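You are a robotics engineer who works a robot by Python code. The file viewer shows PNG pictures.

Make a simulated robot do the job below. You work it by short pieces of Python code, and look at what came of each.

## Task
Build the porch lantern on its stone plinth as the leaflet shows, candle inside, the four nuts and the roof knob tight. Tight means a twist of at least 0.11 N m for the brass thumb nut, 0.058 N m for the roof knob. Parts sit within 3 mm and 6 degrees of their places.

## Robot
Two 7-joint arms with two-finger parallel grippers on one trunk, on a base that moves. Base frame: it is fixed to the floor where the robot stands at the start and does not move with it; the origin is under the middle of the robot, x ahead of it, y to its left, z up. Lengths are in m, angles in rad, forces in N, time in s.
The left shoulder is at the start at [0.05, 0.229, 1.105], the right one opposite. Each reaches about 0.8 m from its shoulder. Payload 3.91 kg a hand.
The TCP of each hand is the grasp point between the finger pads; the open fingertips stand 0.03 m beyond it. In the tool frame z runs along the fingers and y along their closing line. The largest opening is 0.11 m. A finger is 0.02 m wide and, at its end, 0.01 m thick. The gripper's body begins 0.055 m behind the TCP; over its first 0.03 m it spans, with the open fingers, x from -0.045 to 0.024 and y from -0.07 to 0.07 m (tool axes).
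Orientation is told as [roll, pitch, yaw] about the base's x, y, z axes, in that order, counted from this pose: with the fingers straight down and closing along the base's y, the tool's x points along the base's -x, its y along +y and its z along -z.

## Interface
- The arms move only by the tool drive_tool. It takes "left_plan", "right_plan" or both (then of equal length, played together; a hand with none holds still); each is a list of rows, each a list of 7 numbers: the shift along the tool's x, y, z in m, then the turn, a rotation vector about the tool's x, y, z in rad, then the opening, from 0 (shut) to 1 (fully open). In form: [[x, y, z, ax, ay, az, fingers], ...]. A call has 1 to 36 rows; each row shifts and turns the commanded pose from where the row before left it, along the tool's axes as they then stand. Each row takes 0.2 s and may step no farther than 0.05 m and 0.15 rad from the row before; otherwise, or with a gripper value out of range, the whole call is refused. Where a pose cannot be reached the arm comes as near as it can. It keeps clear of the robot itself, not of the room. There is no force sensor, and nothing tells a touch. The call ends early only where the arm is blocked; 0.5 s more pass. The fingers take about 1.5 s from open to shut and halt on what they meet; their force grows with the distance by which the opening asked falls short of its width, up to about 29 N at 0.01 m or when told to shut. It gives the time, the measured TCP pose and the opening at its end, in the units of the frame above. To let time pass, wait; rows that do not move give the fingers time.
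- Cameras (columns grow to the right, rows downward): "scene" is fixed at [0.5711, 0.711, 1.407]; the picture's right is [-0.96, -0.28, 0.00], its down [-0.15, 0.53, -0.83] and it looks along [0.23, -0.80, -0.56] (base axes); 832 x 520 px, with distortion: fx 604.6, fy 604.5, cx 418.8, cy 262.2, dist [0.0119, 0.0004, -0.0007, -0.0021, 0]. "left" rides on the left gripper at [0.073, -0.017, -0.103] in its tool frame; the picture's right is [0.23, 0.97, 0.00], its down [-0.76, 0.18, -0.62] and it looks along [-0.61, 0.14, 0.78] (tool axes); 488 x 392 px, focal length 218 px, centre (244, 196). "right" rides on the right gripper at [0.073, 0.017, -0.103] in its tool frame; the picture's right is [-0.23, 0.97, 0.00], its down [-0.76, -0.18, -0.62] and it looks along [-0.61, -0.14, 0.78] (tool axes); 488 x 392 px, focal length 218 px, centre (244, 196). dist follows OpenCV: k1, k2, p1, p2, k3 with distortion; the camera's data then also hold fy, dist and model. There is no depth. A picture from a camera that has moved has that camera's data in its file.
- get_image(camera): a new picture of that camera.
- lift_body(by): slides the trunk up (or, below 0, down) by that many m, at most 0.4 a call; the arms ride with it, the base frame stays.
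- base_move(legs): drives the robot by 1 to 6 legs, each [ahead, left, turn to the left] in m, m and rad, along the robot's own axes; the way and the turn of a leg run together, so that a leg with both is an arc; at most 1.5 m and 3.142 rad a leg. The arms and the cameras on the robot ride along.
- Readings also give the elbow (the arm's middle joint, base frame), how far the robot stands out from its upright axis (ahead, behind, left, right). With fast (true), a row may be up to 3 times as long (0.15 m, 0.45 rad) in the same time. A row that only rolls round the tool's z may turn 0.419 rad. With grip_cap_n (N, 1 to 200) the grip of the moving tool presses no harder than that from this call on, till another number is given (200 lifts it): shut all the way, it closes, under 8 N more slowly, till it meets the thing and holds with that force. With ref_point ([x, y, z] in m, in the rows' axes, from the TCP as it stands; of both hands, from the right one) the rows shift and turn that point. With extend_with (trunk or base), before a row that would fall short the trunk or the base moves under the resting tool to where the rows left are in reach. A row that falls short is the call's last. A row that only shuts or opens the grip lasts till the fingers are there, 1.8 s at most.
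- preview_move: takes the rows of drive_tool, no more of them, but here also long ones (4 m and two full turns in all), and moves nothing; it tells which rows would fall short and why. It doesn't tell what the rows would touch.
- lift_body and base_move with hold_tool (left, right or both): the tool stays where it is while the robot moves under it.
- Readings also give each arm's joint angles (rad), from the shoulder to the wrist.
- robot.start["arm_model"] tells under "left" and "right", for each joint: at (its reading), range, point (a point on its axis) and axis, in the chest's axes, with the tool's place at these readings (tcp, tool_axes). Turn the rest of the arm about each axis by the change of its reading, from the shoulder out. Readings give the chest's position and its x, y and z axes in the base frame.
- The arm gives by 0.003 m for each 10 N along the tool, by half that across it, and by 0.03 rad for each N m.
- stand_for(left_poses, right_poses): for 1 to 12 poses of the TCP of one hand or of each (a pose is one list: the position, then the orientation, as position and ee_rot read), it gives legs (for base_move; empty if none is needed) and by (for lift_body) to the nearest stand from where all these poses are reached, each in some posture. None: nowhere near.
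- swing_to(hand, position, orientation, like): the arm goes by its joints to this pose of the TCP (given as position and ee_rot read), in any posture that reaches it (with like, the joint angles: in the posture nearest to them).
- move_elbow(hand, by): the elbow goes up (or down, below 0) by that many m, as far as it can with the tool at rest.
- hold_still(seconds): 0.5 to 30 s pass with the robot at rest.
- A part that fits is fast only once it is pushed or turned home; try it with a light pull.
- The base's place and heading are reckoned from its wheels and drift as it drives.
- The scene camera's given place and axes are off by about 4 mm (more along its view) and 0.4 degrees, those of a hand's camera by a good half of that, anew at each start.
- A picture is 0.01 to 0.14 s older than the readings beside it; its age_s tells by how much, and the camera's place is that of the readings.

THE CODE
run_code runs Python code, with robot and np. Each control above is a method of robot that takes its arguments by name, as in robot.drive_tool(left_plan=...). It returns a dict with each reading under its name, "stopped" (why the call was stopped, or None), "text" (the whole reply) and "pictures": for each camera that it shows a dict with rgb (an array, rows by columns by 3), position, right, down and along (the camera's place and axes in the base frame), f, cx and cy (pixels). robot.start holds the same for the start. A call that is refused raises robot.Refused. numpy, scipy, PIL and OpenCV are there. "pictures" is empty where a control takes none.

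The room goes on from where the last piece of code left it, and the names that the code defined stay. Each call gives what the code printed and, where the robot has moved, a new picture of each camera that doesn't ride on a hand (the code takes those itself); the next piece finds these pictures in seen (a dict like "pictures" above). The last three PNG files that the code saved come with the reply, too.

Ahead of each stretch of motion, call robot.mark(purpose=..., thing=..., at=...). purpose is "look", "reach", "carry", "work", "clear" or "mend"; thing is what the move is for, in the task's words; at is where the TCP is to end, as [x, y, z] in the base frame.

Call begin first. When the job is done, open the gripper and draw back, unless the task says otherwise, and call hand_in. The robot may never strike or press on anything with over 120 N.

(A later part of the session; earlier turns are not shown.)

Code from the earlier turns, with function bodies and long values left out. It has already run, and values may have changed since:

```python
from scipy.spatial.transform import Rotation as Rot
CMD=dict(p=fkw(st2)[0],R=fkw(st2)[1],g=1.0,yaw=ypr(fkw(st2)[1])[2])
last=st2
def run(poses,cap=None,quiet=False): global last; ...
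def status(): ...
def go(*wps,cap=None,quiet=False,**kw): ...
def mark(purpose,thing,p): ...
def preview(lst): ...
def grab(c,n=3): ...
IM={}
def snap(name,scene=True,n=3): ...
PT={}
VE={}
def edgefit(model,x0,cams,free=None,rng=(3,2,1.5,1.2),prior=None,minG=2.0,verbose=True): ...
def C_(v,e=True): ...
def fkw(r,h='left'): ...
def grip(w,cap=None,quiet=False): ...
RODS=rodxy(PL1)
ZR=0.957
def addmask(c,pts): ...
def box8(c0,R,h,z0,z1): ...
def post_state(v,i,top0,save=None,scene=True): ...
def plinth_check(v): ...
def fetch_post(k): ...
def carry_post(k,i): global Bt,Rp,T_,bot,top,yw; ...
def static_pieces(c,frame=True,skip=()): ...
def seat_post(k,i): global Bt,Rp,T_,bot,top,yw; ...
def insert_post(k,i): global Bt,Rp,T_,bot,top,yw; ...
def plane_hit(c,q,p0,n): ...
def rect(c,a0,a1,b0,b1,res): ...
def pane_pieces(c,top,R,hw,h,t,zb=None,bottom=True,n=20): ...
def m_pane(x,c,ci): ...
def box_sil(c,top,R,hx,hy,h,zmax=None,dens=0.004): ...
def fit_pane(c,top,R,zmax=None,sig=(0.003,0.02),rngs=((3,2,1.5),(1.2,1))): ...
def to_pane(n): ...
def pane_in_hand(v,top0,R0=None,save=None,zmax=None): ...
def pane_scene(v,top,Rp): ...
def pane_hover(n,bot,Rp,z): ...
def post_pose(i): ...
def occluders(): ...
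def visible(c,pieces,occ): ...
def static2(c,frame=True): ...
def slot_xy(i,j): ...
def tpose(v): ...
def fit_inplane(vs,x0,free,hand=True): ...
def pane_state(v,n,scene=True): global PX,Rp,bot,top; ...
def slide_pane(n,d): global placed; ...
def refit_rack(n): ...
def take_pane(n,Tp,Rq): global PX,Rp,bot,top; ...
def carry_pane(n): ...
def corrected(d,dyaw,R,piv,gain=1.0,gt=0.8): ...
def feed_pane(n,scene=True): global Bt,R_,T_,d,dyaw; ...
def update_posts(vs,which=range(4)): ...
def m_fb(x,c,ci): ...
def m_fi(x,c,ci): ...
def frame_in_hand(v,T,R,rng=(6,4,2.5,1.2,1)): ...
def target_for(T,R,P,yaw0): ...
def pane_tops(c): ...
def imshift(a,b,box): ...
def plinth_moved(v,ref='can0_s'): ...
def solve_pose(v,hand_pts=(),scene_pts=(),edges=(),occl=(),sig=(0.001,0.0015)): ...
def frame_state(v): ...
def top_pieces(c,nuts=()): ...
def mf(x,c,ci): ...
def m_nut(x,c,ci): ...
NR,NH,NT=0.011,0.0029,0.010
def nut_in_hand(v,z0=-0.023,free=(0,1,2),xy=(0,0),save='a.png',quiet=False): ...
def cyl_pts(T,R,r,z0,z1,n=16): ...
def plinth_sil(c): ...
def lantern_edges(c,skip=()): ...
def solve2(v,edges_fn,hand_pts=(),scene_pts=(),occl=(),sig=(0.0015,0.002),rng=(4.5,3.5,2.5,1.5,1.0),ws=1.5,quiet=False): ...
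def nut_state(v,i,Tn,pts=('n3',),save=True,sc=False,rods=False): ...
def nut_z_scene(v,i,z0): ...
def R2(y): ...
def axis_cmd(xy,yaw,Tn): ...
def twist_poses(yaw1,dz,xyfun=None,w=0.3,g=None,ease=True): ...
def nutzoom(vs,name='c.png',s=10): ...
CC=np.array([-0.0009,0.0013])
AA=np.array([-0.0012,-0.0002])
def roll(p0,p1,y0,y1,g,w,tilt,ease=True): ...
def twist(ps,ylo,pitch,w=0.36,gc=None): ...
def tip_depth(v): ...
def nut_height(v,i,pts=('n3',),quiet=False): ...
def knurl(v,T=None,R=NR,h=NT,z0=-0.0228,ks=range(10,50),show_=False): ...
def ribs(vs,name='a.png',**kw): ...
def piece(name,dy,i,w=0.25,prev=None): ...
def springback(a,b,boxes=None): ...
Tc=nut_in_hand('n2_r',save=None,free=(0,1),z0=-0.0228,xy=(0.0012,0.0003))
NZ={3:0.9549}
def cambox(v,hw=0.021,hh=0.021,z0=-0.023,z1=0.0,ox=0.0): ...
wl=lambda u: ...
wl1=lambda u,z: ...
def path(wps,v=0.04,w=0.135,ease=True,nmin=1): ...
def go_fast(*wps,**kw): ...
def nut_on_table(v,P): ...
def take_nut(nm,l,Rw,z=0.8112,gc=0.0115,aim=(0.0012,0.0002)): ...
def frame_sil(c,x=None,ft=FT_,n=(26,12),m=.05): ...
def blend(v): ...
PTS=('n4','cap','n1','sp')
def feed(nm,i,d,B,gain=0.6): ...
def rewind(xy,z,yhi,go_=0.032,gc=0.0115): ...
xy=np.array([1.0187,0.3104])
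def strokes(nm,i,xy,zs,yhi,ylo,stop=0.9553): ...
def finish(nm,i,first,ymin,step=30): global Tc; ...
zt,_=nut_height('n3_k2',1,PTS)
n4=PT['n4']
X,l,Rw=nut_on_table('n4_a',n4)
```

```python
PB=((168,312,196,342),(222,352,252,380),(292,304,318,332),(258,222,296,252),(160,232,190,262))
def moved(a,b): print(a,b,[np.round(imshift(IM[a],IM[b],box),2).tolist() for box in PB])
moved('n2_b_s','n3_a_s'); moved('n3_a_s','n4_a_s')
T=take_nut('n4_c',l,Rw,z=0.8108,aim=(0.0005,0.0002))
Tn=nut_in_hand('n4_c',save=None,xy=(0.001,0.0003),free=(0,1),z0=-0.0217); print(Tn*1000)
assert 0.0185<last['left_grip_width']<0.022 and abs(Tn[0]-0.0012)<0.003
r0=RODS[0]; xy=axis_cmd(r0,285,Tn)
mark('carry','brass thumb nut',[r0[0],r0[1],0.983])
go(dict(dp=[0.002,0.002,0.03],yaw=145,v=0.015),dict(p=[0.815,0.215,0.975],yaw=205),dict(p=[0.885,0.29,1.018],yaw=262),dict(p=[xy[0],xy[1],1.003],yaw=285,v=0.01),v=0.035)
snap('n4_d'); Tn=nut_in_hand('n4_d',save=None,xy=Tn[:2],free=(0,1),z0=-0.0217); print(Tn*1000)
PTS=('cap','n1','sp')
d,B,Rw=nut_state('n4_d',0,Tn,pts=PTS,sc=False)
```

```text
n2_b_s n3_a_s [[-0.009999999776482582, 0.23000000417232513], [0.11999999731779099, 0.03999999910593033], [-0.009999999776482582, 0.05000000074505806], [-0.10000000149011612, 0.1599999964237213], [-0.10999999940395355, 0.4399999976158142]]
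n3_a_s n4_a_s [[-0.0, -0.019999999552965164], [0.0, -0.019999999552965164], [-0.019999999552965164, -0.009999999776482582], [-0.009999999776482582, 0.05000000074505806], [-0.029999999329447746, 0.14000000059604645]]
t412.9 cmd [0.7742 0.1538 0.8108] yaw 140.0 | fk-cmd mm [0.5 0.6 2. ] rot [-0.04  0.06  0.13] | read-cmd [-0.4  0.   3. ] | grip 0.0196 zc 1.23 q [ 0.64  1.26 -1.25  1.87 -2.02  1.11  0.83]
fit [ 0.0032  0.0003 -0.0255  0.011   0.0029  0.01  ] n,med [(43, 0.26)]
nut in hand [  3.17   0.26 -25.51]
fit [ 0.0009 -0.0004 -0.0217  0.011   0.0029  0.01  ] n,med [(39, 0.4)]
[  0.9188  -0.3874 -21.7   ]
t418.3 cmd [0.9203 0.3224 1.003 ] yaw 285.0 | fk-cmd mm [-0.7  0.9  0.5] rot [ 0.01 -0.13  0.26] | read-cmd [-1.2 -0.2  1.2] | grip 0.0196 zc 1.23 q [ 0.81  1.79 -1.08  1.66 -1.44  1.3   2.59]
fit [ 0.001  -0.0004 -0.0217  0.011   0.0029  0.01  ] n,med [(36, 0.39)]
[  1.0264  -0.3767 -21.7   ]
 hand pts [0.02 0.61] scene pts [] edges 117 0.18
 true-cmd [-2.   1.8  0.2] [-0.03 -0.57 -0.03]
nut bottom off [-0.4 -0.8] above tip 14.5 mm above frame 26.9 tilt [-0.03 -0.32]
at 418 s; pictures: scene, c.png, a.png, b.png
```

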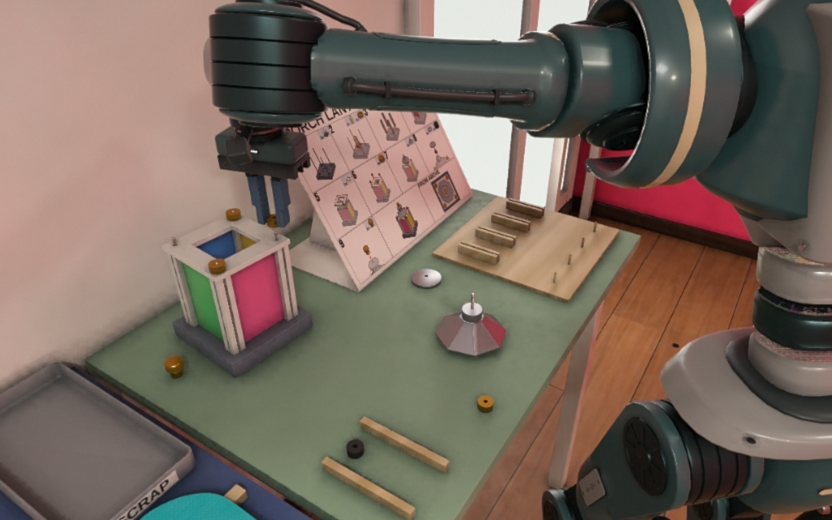

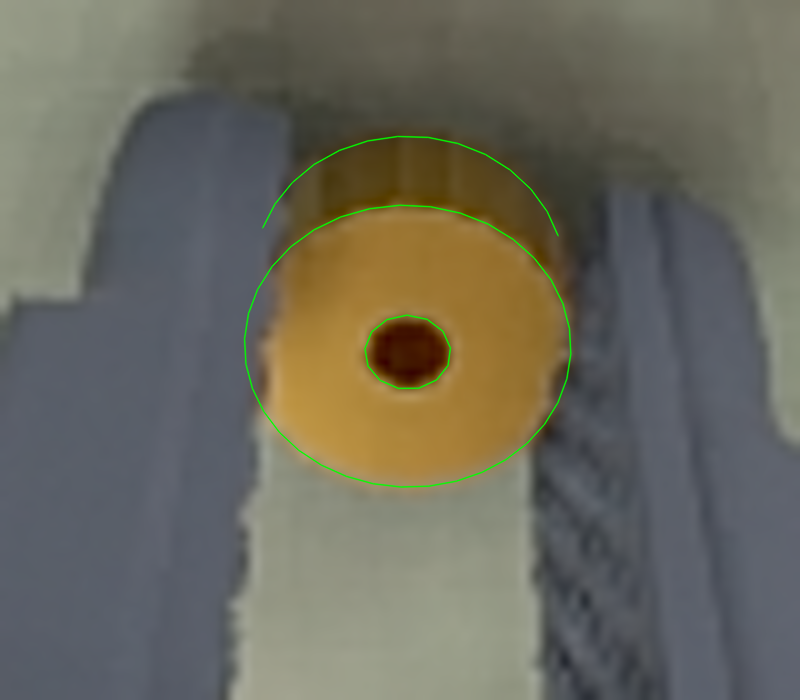

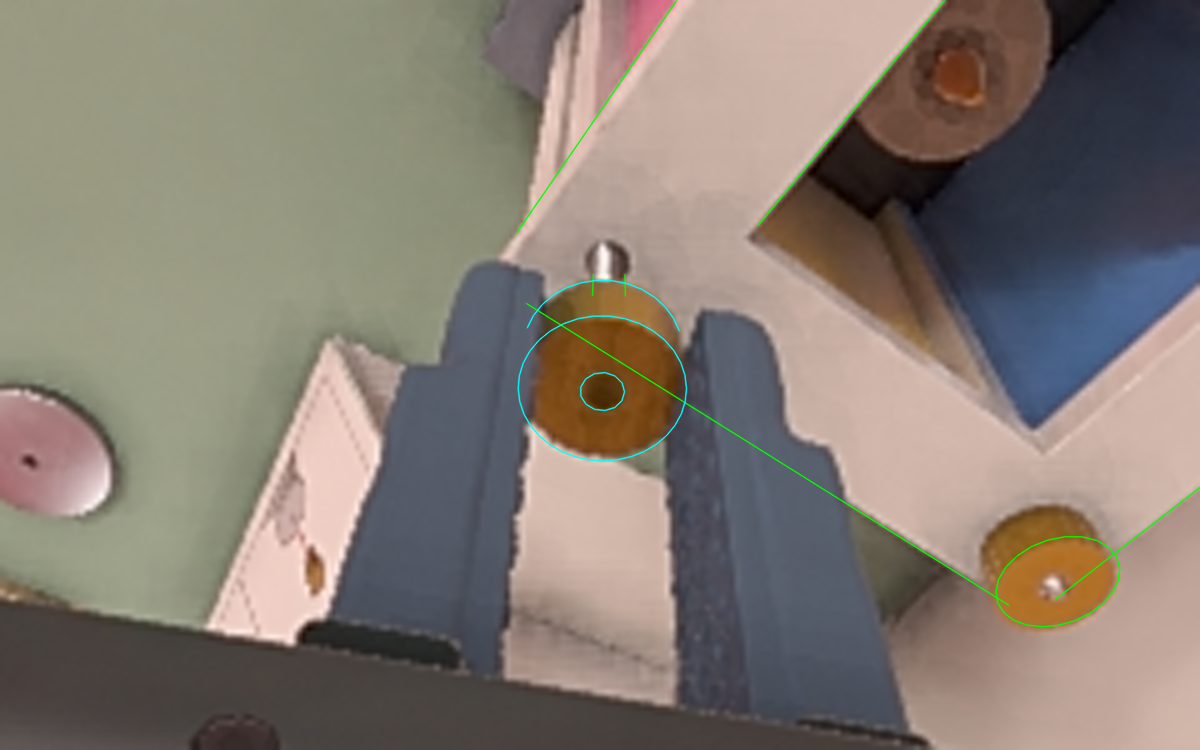

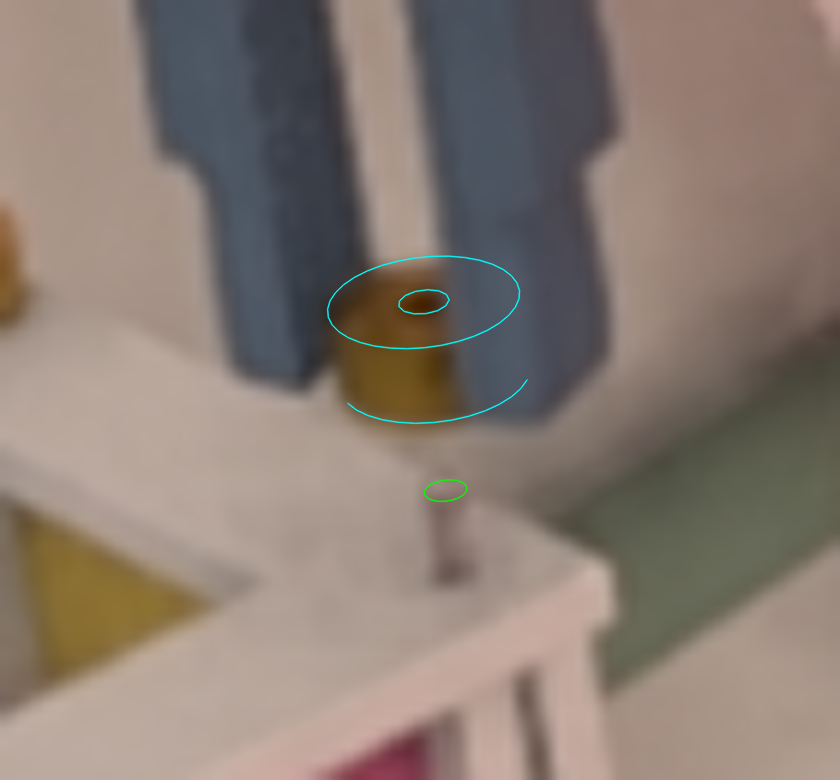

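```python
def moved(a,b): print(a,b,' '.join('(%.2f,%.2f)'%tuple(imshift(IM[a],IM[b],box)) for box in PB))
Tn=nut_in_hand('n4_d',save=None,xy=(0.002,0),free=(0,1),z0=-0.0238); print(Tn*1000)
d,B,Rw=nut_state('n4_d',0,Tn,pts=PTS,sc=True,save=False)
go(dict(dp=[d[0]*0.8,d[1]*0.8,-(B[2]-ZR-0.0028)],v=0.003))
snap('n4_e'); d,B,Rw=nut_state('n4_e',0,Tn,pts=PTS,sc=False,save=False); d,B,Rw=nut_state('n4_e',0,Tn,pts=PTS,sc=True)
```

```text
fit [ 0.0021  0.0001 -0.0238  0.011   0.0029  0.01  ] n,med [(41, 0.34)]
[  2.1132   0.0909 -23.8   ]
 hand pts [0.13 0.38] scene pts [0.27 0.38] edges 116 0.17
 true-cmd [-1.9  1.7  0.4] [-0.04 -0.48  0.03]
nut bottom off [ 0.4 -1.8] above tip 12.6 mm above frame 25.0 tilt [-0.04 -0.23]
t419.6 cmd [0.92   0.3238 0.9932] yaw 285.0 | fk-cmd mm [0.5 0.7 0.6] rot [ 0.01 -0.26  0.15] | read-cmd [0.2 0.5 0.4] | grip 0.0196 zc 1.23 q [ 0.79  1.78 -1.09  1.65 -1.44  1.27  2.58]
 hand pts [0.06 0.49] scene pts [] edges 114 0.18
 true-cmd [-1.1  1.8  0. ] [-0.04 -0.58 -0.06]
nut bottom off [ 1.  -0.3] above tip 2.4 mm above frame 14.8 tilt [-0.04 -0.33]
 hand pts [0.15 0.31] scene pts [0.39 0.44] edges 116 0.22
 true-cmd [-1.   1.8  0.2] [-0.06 -0.52 -0.02]
nut bottom off [ 1.  -0.3] above tip 2.6 mm above frame 15.0 tilt [-0.06 -0.27]
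at 420 s; pictures: scene, a.png, b.png
```

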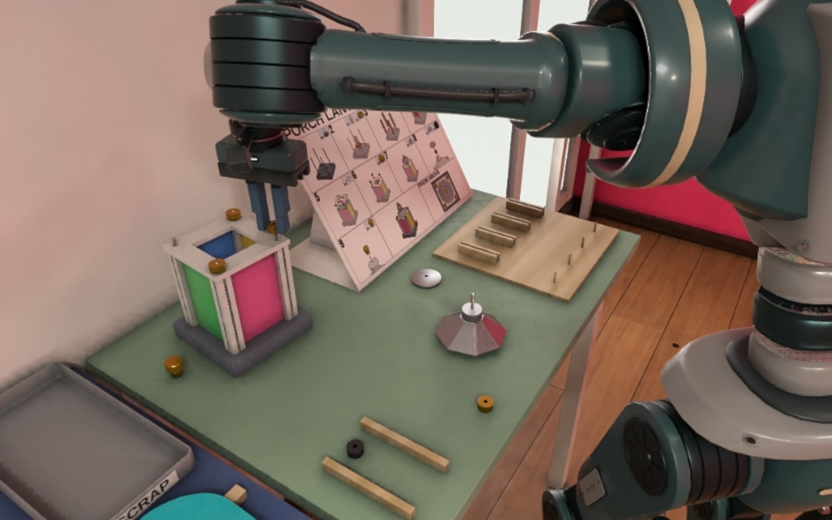

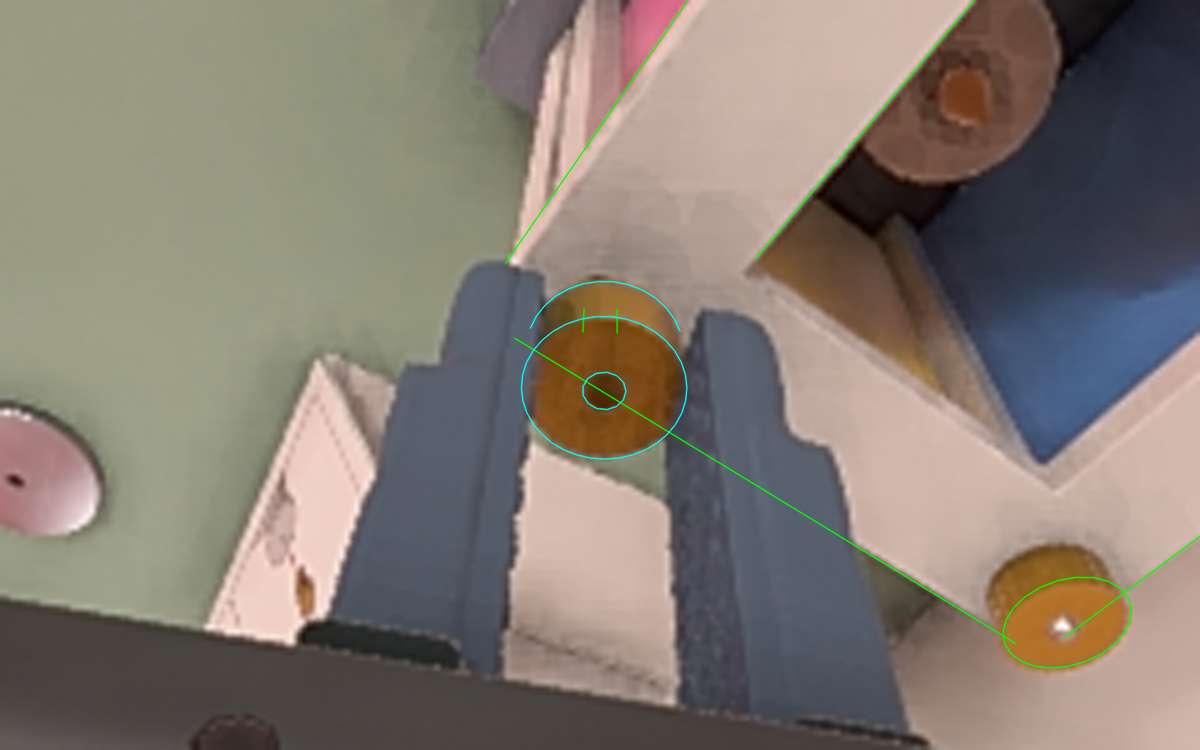

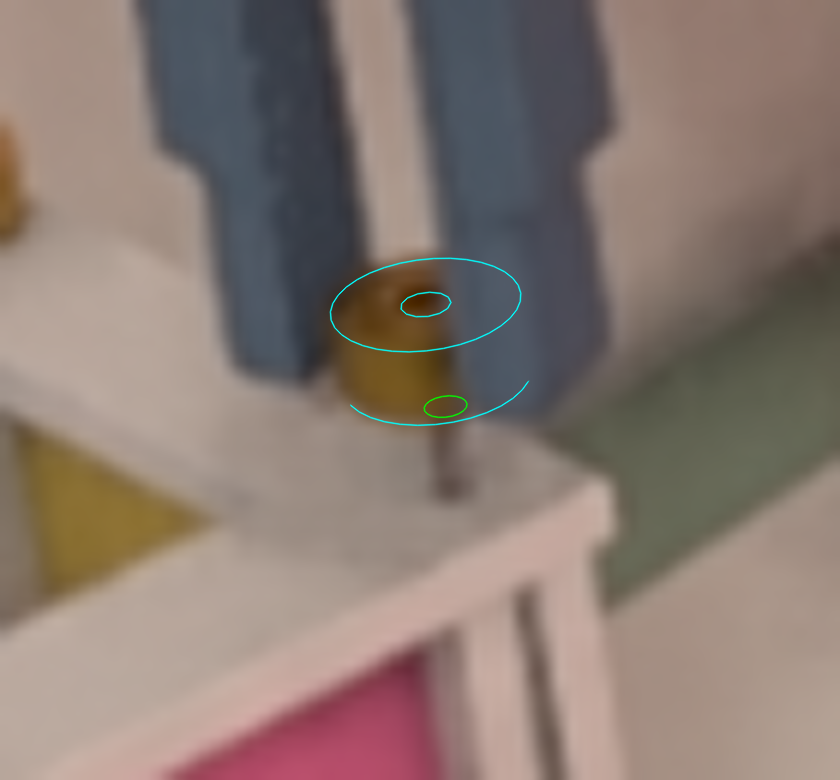

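```python
ok,B=feed('n4',0,d*1.1,B,gain=1.0); print(last['text'].split('\n')[-6])
```

```text
t421.3 cmd [0.9188 0.3242 0.9871] yaw 285.0 | fk-cmd mm [-0.5  1.3  0.9] rot [ 0.02 -0.23  0.14] | read-cmd [-0.2  0.4  1.5] | grip 0.0196 zc 1.23 q [ 0.79  1.78 -1.11  1.66 -1.44  1.25  2.58]
 hand pts [0.07 0.75] scene pts [] edges 112 0.16
 true-cmd [-1.8  1.9  0.4] [-0.01 -0.63 -0.11]
nut bottom off [-0.9  0.2] above tip -3.3 mm above frame 9.1 tilt [-0.01 -0.38]
nut shift in hand [-0.03 -0.03  0.  ]
t422.6 cmd [0.9193 0.3241 0.9812] yaw 285.0 | fk-cmd mm [-1.   0.5  1.1] rot [-0.06 -0.03  0.1 ] | read-cmd [-0.2  1.2  1.1] | grip 0.0196 zc 1.23 q [ 0.78  1.77 -1.12  1.65 -1.44  1.24  2.58]
 hand pts [0.06 0.3 ] scene pts [] edges 111 0.14
 true-cmd [-1.8  1.4  1.1] [-0.07 -0.46 -0.04]
nut bottom off [-0.5 -0.4] above tip -8.5 mm above frame 3.9 tilt [-0.07 -0.21]
nut shift in hand [-0.14 -0.14  0.  ]
left joints allow a turn about the tool's z of: [5.585, -0.349]
at 423 s; pictures: scene, a.png, b.png
```

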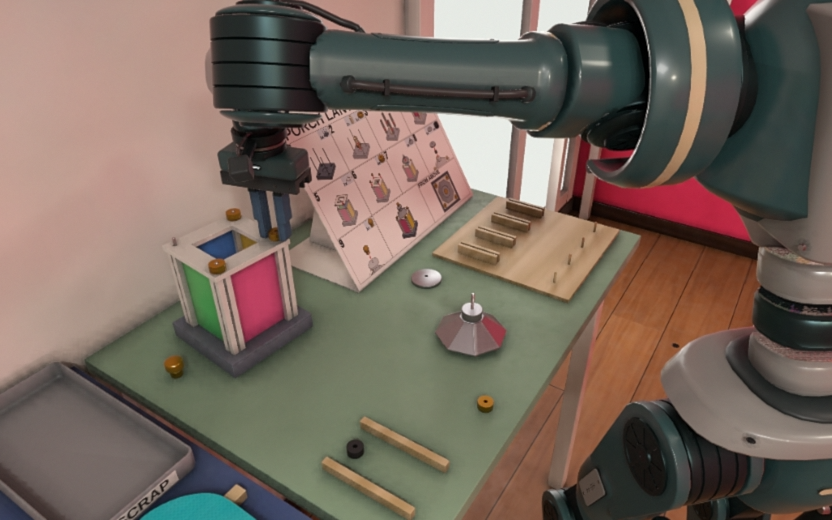

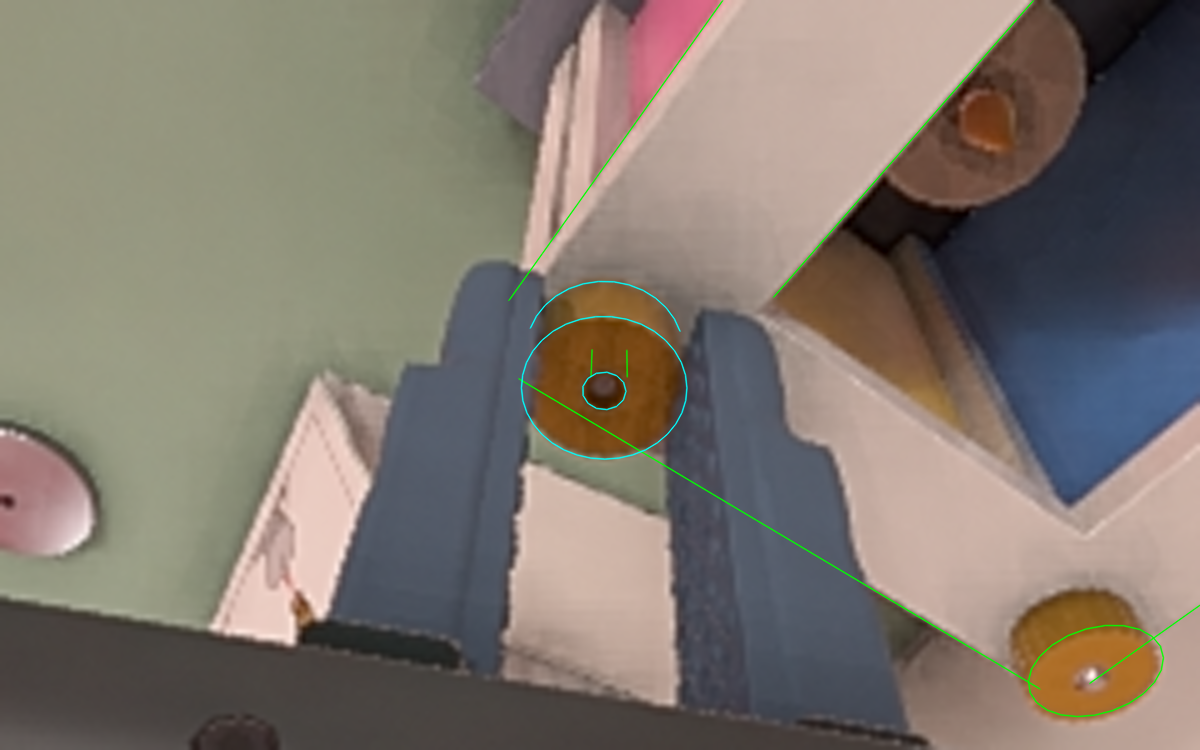

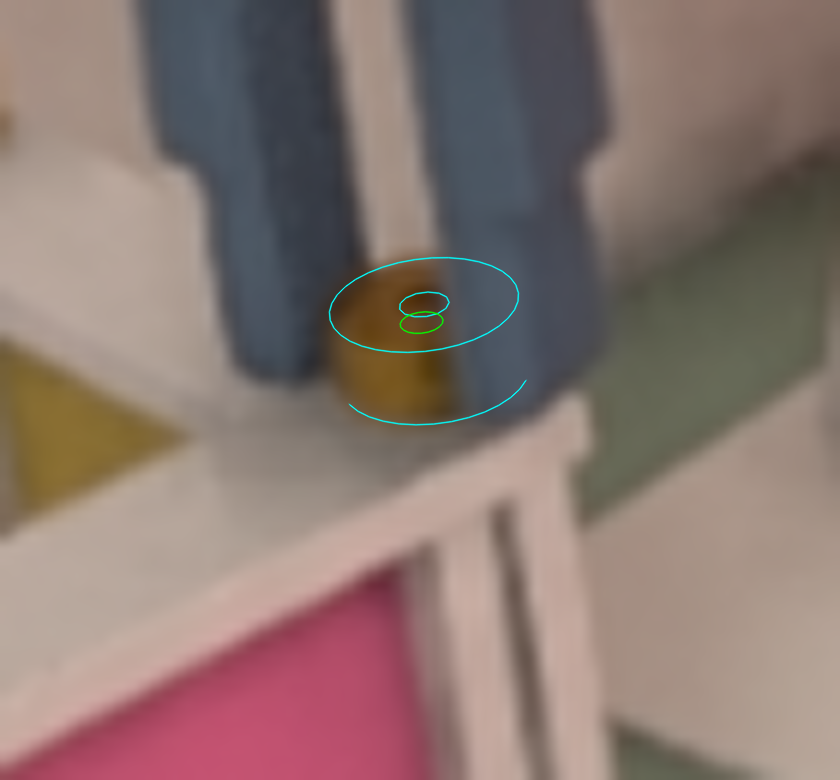

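```python
def strokes(nm,i,xy,n,yhi,ylo,prev,zt,stop=0.9553,feed=0.0008,scene=True):
    names=[]
    for k in range(n):
        hz=tpose(prev)[0][2]; z=CMD['p'][2]+np.clip(0.8*(zt+0.0222-hz),-0.0015,0.0015)
        run(twist(rewind(xy,z,yhi),ylo,feed),quiet=True); v='%s%d'%(nm,k); snap(v,scene=False); names.append(v); prev=v
        print('z %.4f'%z,'grip',last['left_grip_width'],'j7 %.2f'%last['left_joint angles'][6],end=' '); zt,_=nut_height(v,i,PTS)
        if last['left_grip_width']>0.0201 or zt<stop: break
    nutzoom(names[-3:]); return names,zt
mark('work','brass thumb nut',[RODS[0][0],RODS[0][1],0.978])
xy=np.array([0.9193,0.3228])
run(twist_poses(-30,-0.0005,lambda y:xy-R2(y)@(AA+Tn[:2]),w=0.33))
snap('n4_h',scene=False); zt,_=nut_height('n4_h',0,PTS)
assert zt<0.9584
names,zt=strokes('n4_i',0,xy,3,285,-30,'n4_h',zt)
```

```text
t426.6 cmd [0.9186 0.3234 0.9807] yaw -30.0 | fk-cmd mm [-1.1 -1.   1.4] rot [-0.05 -0.13 -0.31] | read-cmd [-1.4  0.3  1.4] | grip 0.0196 zc 1.23 q [ 0.8   1.77 -1.13  1.66 -1.45  1.25 -2.92]
n4_h nut top 956.76 mm xy [ 0.   -0.77] hand-nut 25.0 yaw true-cmd -0.11 tcp true-cmd [-2.3  0.9  1.1]
z 0.9792 grip 0.0196 j7 -2.91 n4_i0 nut top 956.19 mm xy [ 0.01 -0.72] hand-nut 23.9 yaw true-cmd 0.04 tcp true-cmd [-2.2  0.9  1.6]
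z 0.9771 grip 0.0196 j7 -2.92 n4_i1 nut top 955.66 mm xy [-0.   -0.81] hand-nut 23.6 yaw true-cmd -0.17 tcp true-cmd [-2.3  0.9  2.9]
z 0.9753 grip 0.0196 j7 -2.91 n4_i2 nut top 954.78 mm xy [ 0.01 -0.72] hand-nut 23.1 yaw true-cmd 0.01 tcp true-cmd [-2.3  1.   3.4]
at 451 s; pictures: scene, c.png
```

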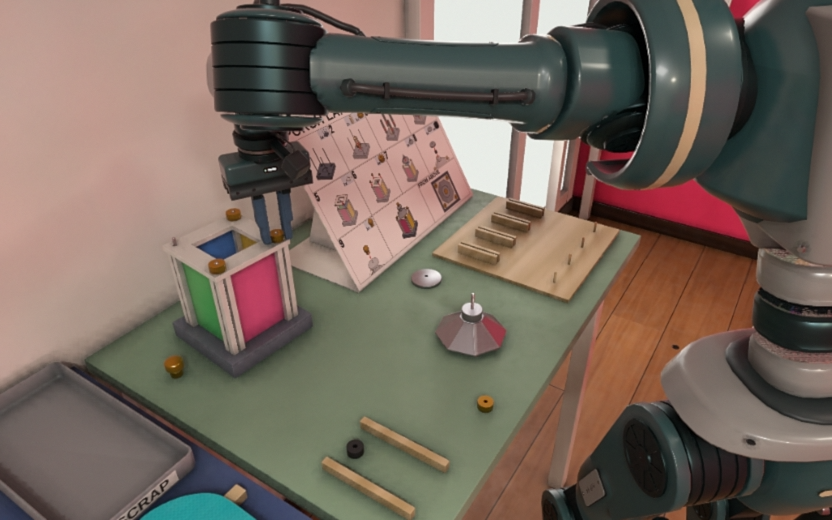

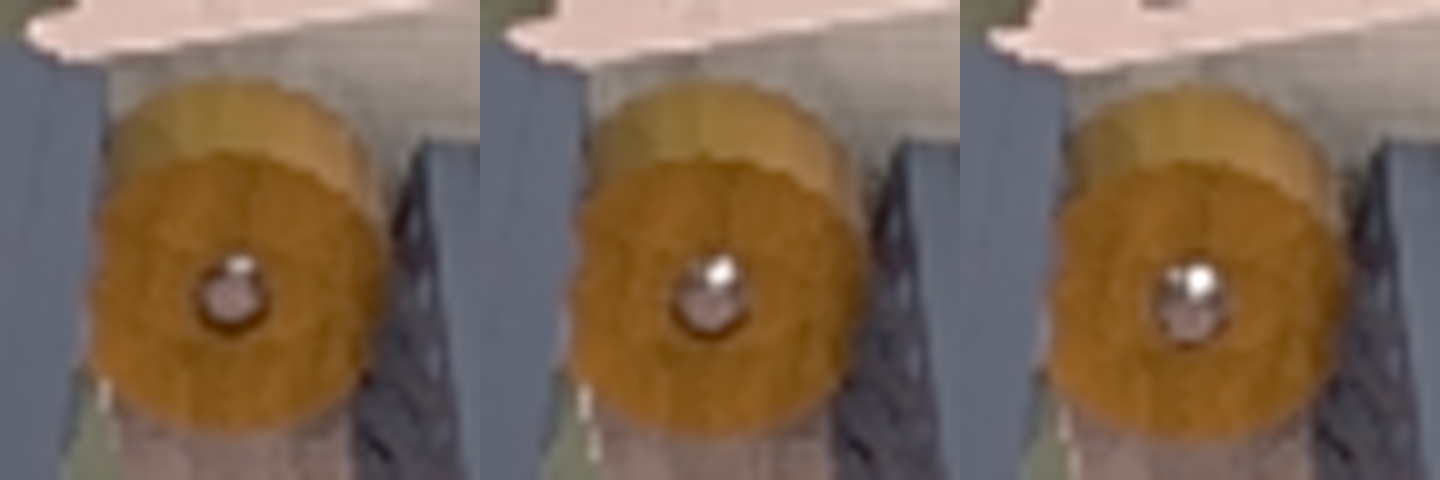

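```python
status()
run(rewind(xy,0.9752,285))
snap('n4_j',scene=False); nut_height('n4_j',0,PTS); hz=tpose('n4_j')[0][2]; print(hz)
assert 0.9758<hz<0.981
print(finish('n4_k',0,190,-32))
```

```text
t451.1 cmd [0.9193 0.3228 0.9746] yaw -30.0 | fk-cmd mm [-0.5  1.4  3.3] rot [ 0.11 -0.17 -0.05] | read-cmd [-2.4 -0.6  2.8] | grip 0.0196 zc 1.23 q [ 0.78  1.77 -1.12  1.65 -1.45  1.24 -2.91]
t455.7 cmd [0.9193 0.3228 0.9752] yaw 285.0 | fk-cmd mm [0.3 1.3 2.9] rot [-0.21 -0.08 -0.13] | read-cmd [-0.1  0.9  3. ] | grip 0.0196 zc 1.23 q [ 0.72  1.78 -1.08  1.65 -1.43  1.22  2.58]
n4_j nut top 955.85 mm xy [-0.44 -0.02] hand-nut 22.3 yaw true-cmd -0.28 tcp true-cmd [-1.6  2.2  3. ]
0.9781658555997296
start grip 0.0196
n4_k1 yaw 95 grip 0.0196 fk yaw lag 0.06 read lag -0.02 rib 3.6@65
n4_k2 yaw 65 grip 0.0205 fk yaw lag 0.37 read lag 0.36 rib 2.6@-101
n4_k0 24: 3.4@-29 grip 0.0196
n4_k1 24: 3.6@65 grip 0.0196
n4_k2 24: 2.6@-101 grip 0.0205
 shift deg -1.0 corr 0.61 (at 0: 0.54)
 shift deg 8.0 corr 0.56 (at 0: -0.37)
True
at 460 s; pictures: scene, a.png
```

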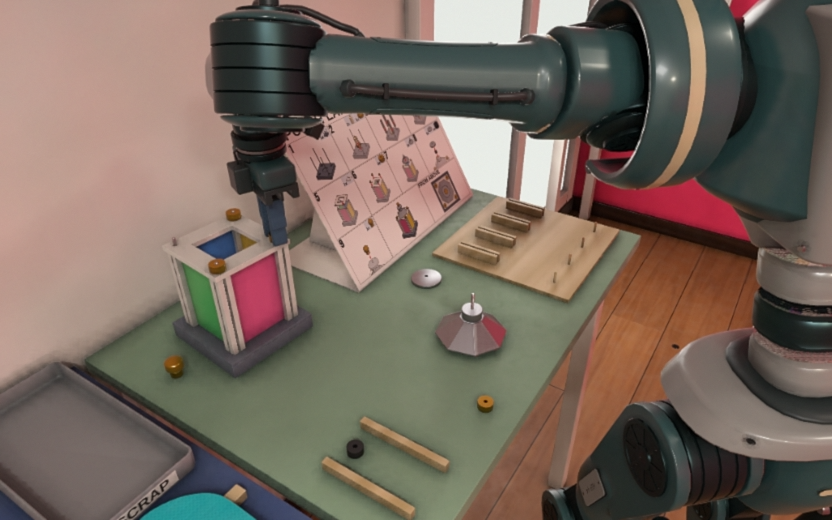

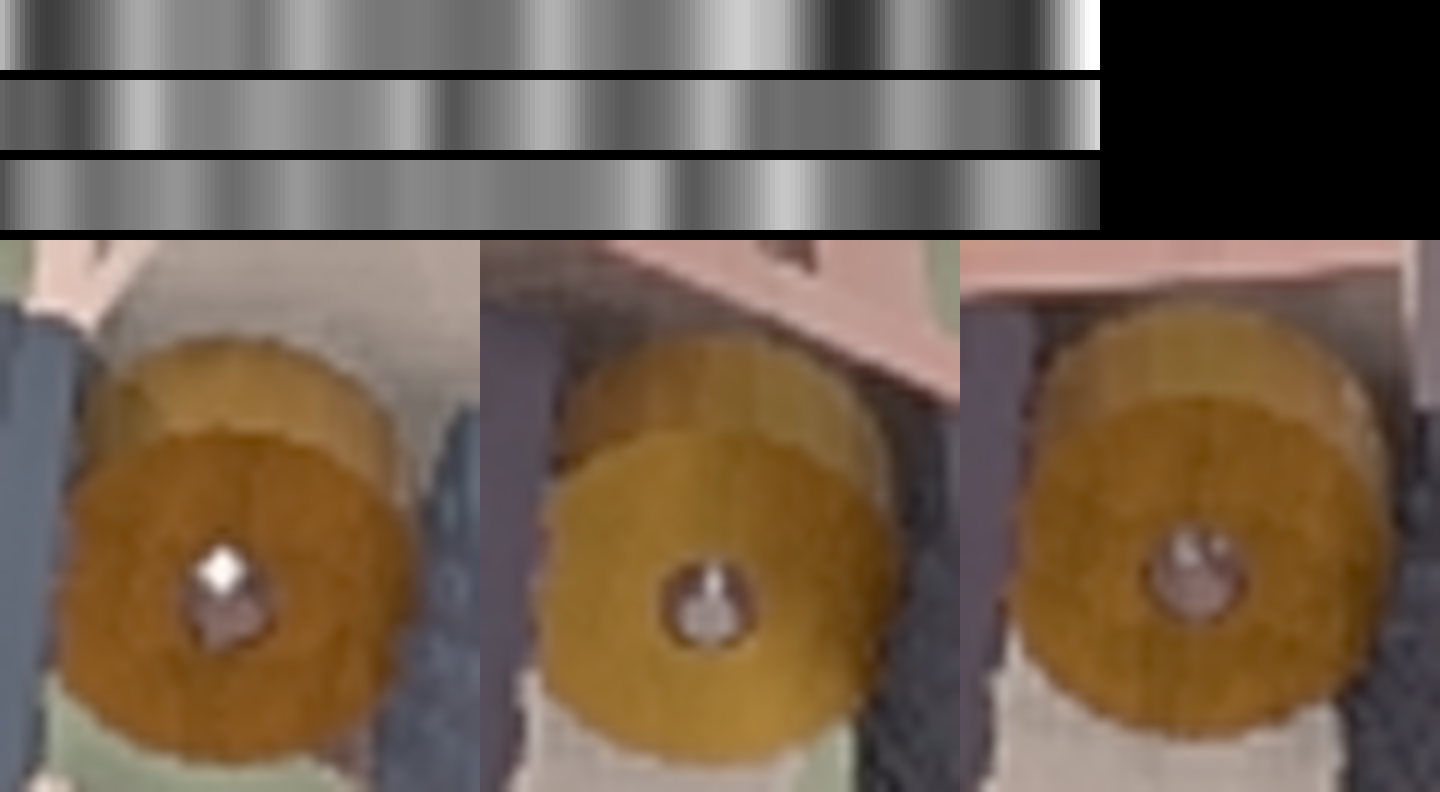

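```python
piece('n4_k3',15,0,w=0.15); ribs(['n4_k1','n4_k2','n4_k3'],T=Tc)
for v in('n4_k1','n4_k2','n4_k3'): nut_height(v,0,PTS)
IM['n4_k3_s']=grab('scene',3); moved('n4_a_s','n4_k3_s'); status()
```

```text
n4_k3 yaw 50 grip 0.0207 fk yaw lag 0.00 read lag 0.00 rib 2.4@-127
n4_k1 24: 3.6@65 grip 0.0196
n4_k2 24: 2.6@-101 grip 0.0205
n4_k3 24: 2.4@-127 grip 0.0207
 shift deg 8.0 corr 0.56 (at 0: -0.37)
 shift deg 0.0 corr 0.79 (at 0: 0.79)
n4_k1 nut top 954.71 mm xy [-0.79 -0.  ] hand-nut 23.7 yaw true-cmd -0.04 tcp true-cmd [-0.8 -1.   3.6]
n4_k2 nut top 954.52 mm xy [-0.61 -0.  ] hand-nut 23.8 yaw true-cmd 0.22 tcp true-cmd [-1.1  0.9  3.6]
n4_k3 nut top 954.28 mm xy [-0.18  0.01] hand-nut 23.5 yaw true-cmd -0.01 tcp true-cmd [-0.9  0.7  3.1]
n4_a_s n4_k3_s (-0.04,0.02) (-0.08,0.01) (-0.02,-0.08) (-0.37,2.05) (0.13,0.34)
t460.5 cmd [0.9193 0.3228 0.9747] yaw 50.0 | fk-cmd mm [0.4 0.8 3.4] rot [-0.27 -0.14  0.  ] | read-cmd [-0.7  0.9  3. ] | grip 0.0207 zc 1.23 q [ 0.8   1.77 -1.13  1.64 -1.45  1.23 -1.52]
at 460 s; pictures: scene, a.png
```

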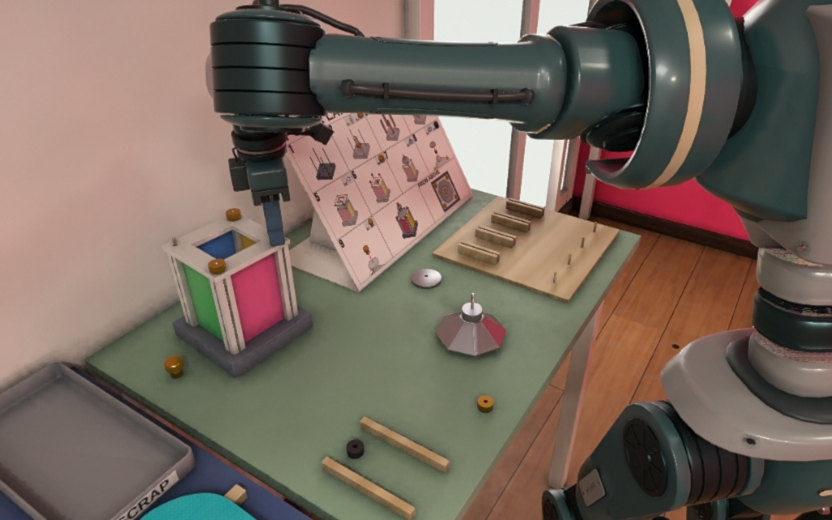

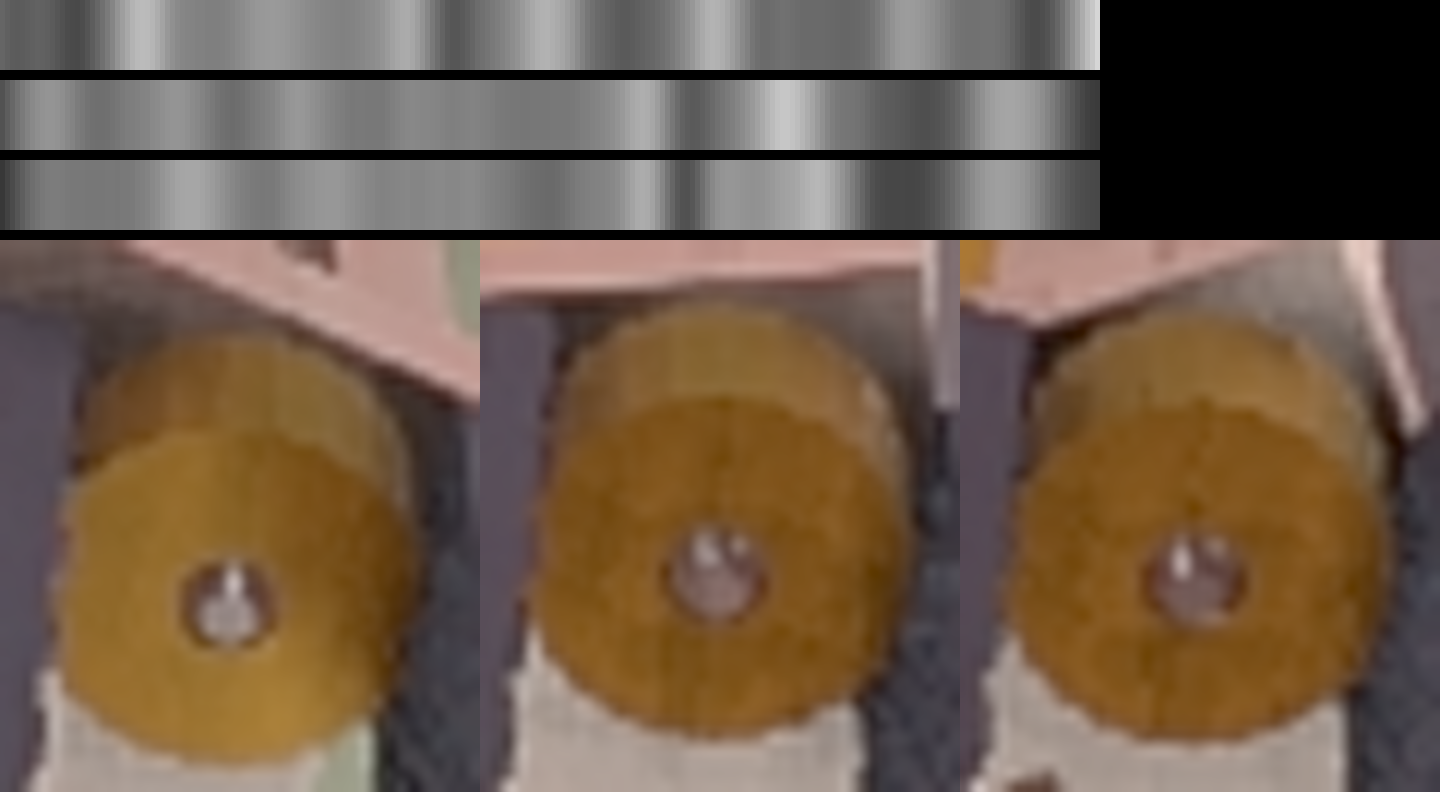

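```python
DONE_N=[3,1,0]; NZ[0]=0.955
n1=PT['n1']
for yw in(80,100):
    preview([(0.917,0.322,1.0,52),(0.80,0.318,0.985,60),(0.66,0.31,0.90,70),(n1[0],n1[1],0.845,yw),(n1[0],n1[1],0.81,yw),(0.60,0.31,0.85,yw),(0.75,0.345,0.97,110),(0.93,0.39,1.025,128),(RODS[2][0],RODS[2][1],1.003,135),(RODS[2][0],RODS[2][1],0.977,135),(RODS[2][0],RODS[2][1],0.977,0)])
print(robot.start['arm_model']['left'] if False else [j['range'] for j in robot.start['arm_model']['left']['joints']] if 'joints' in robot.start['arm_model']['left'] else robot.start['arm_model']['left'].keys())
```

```text
left hand would fall short: row 4, 5, 6, 7 (row 4: joint 4 at its end (1 is at the shoulder); short by 0.094 m and 0.175 rad; another posture of the arm reaches the last pose; with extend_with the robot looks for a place from which the rows are in reach)
left hand would fall short: row 4, 6, 7 (row 4: joint 4 at its end (1 is at the shoulder); short by 0.093 m and 0.506 rad; another posture of the arm reaches the last pose; with extend_with the robot looks for a place from which the rows are in reach)
dict_keys(['at', 'range', 'point', 'axis', 'slides', 'tcp', 'tool_axes'])
at 460 s; pictures: scene
```

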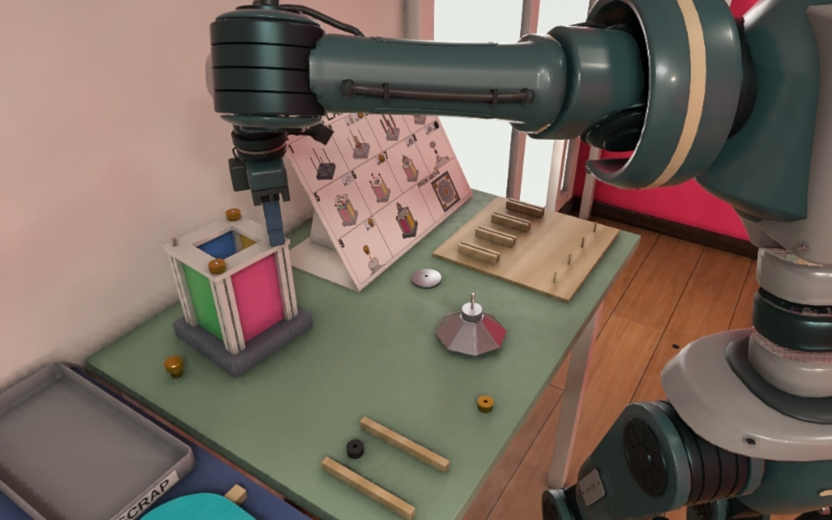

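```python
mark('clear','brass thumb nut',CMD['p']+[0,0,0.045])
grip(0.036,quiet=True)
p_before,_=fkw(last)
last=robot.lift_body(by=0.045); print(last['stopped'],last['trunk travel left (down, up)'],last['chest position'])
CMD['p']=CMD['p']+[0,0,0.045]; status(); print((fkw(last)[0]-p_before)*1000)
for yw in(70,90):
    preview([(0.86,0.32,1.0,55),(0.76,0.315,0.94,60),(0.65,0.31,0.87,65),(n1[0],n1[1],0.84,yw),(n1[0],n1[1],0.81,yw),(0.595,0.31,0.845,yw),(0.68,0.33,0.91,100),(0.78,0.355,0.98,110),(0.93,0.39,1.025,128),(RODS[2][0],RODS[2][1],1.003,135),(RODS[2][0],RODS[2][1],0.977,135),(RODS[2][0],RODS[2][1],0.977,0)])
```

```text
None [-0.495, 0.008] [0.3135, 0.0879, 1.2738]
t462.2 cmd [0.9193 0.3228 1.0197] yaw 50.0 | fk-cmd mm [0.3 1.5 3. ] rot [-0.21 -0.1  -0.06] | read-cmd [0.5 0.8 2.9] | grip 0.0358 zc 1.275 q [ 0.83  1.76 -1.16  1.64 -1.45  1.24 -1.52]
[ 0.0566  0.7964 44.6109]
every row is in reach
every row is in reach
at 462 s; pictures: scene
```

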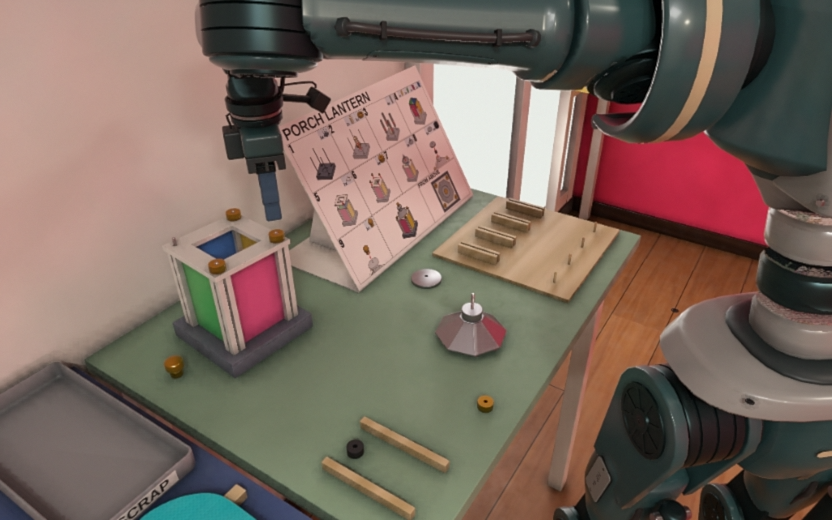

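```python
mark('reach','brass thumb nut',[n1[0],n1[1],0.811])
go(dict(p=[0.85,0.32,1.005],yaw=56),dict(p=[0.75,0.315,0.94],yaw=66),dict(p=[0.64,0.309,0.872],yaw=78),dict(p=[n1[0]-CC[0],n1[1]-CC[1],0.842],yaw=85,g=0.04,v=0.018),v=0.033)
snap('n1_a'); X,l,Rw=nut_on_table('n1_a',n1)
x=edgefit(m_nut,np.r_[X,NR,NH,NT],[C_('n1_a')],free=[0,1,2],rng=(1.2,1)); print((x[:3]-X)*1000)
```

```text
t465.9 cmd [0.5825 0.3059 0.842 ] yaw 85.0 | fk-cmd mm [1.5 1.  2.4] rot [-0.06 -0.04 -0.06] | read-cmd [ 2.3 -0.2  2.9] | grip 0.0409 zc 1.275 q [ 0.14  1.52 -1.5   2.39 -2.87  0.88  0.59]
fit [0.5809 0.3063 0.7885 0.011  0.0029 0.01  ] n,med [(62, 0.4)]
nut - PT [-0.7 -0.9  0. ] in hand [  0.1   1.2 -53.1]
fit [0.5805 0.3087 0.7824 0.011  0.0029 0.01  ] n,med [(63, 0.15)]
[-0.4654  2.4249 -6.0316]
at 466 s; pictures: scene, a.png
```

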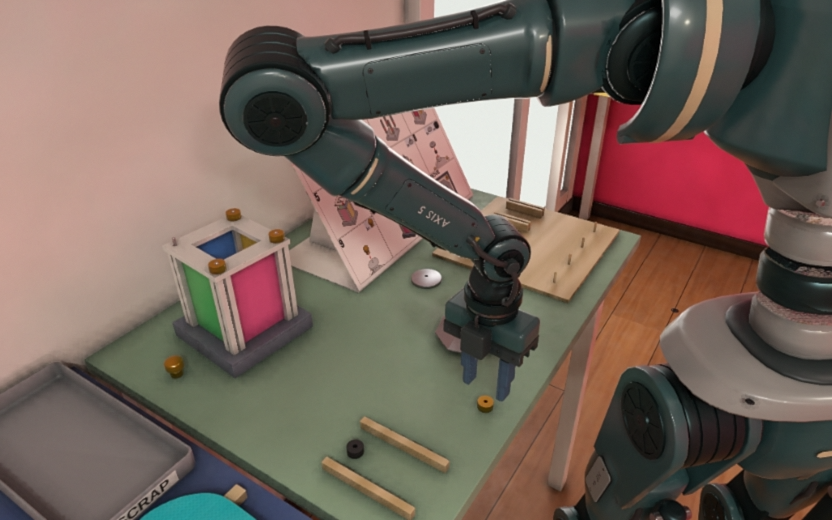

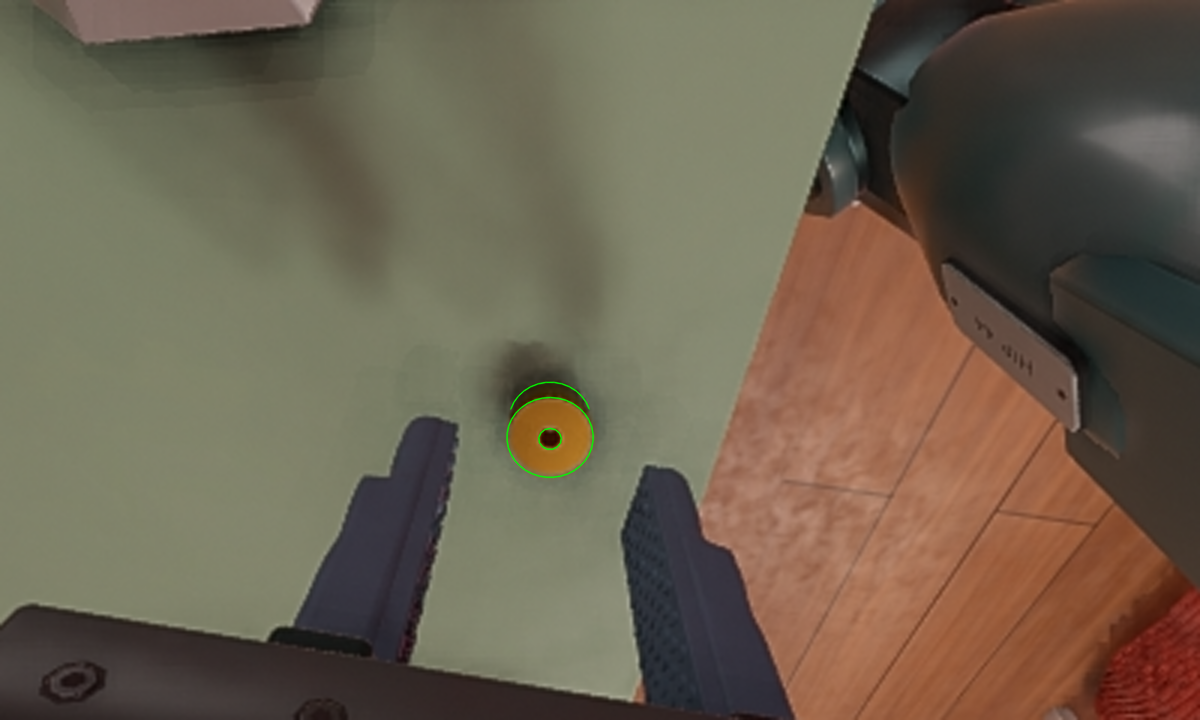

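```python
def blend(v):
    p=IM[v]; m=p['cmd']['p']+np.r_[CC+R2(p['cmd']['yaw'])@AA,0]
    fk_=p['tp']+np.r_[CC*0.6+R2(p['cmd']['yaw'])@AA,0.0002]; w=np.array([0.6,0.6,0.1])
    VE[v]=np.r_[w*m+(1-w)*fk_-p['tp'],0.5*Rot.from_matrix(p['cmd']['R']@p['tR'].T).as_rotvec()]
X,l,Rw=nut_on_table('n1_a',n1)
preview([(CMD['p'][0]-0.001,CMD['p'][1],0.8082,85)])
T=take_nut('n1_c',l,Rw,z=0.8082,aim=(0.0008,0.0002))
zn=0.7886-fkw(last)[0][2]-0.0002; print(zn)
Tn=nut_in_hand('n1_c',save=None,xy=(0.001,0.0003),free=(0,1),z0=zn); print(Tn*1000)
```

```text
fit [0.5808 0.3073 0.7885 0.011  0.0029 0.01  ] n,med [(63, 0.28)]
nut - PT [-0.9  0.1  0. ] in hand [  1.    1.6 -55.9]
every row is in reach
t468.5 cmd [0.5812 0.3062 0.8082] yaw 85.0 | fk-cmd mm [1.9 0.4 3.5] rot [-0.06 -0.06 -0.01] | read-cmd [ 0.5 -1.   3.6] | grip 0.0206 zc 1.274 q [-0.38  1.4  -0.97  2.28 -2.86  0.89  0.5 ]
fit [ 0.0025  0.0003 -0.0249  0.011   0.0029  0.01  ] n,med [(46, 0.19)]
nut in hand [  2.47   0.34 -24.93]
-0.02334307072747146
fit [ 0.0016  0.0001 -0.0233  0.011   0.0029  0.01  ] n,med [(45, 0.27)]
[  1.5578   0.1347 -23.3431]
at 469 s; pictures: scene, a.png, c.png
```

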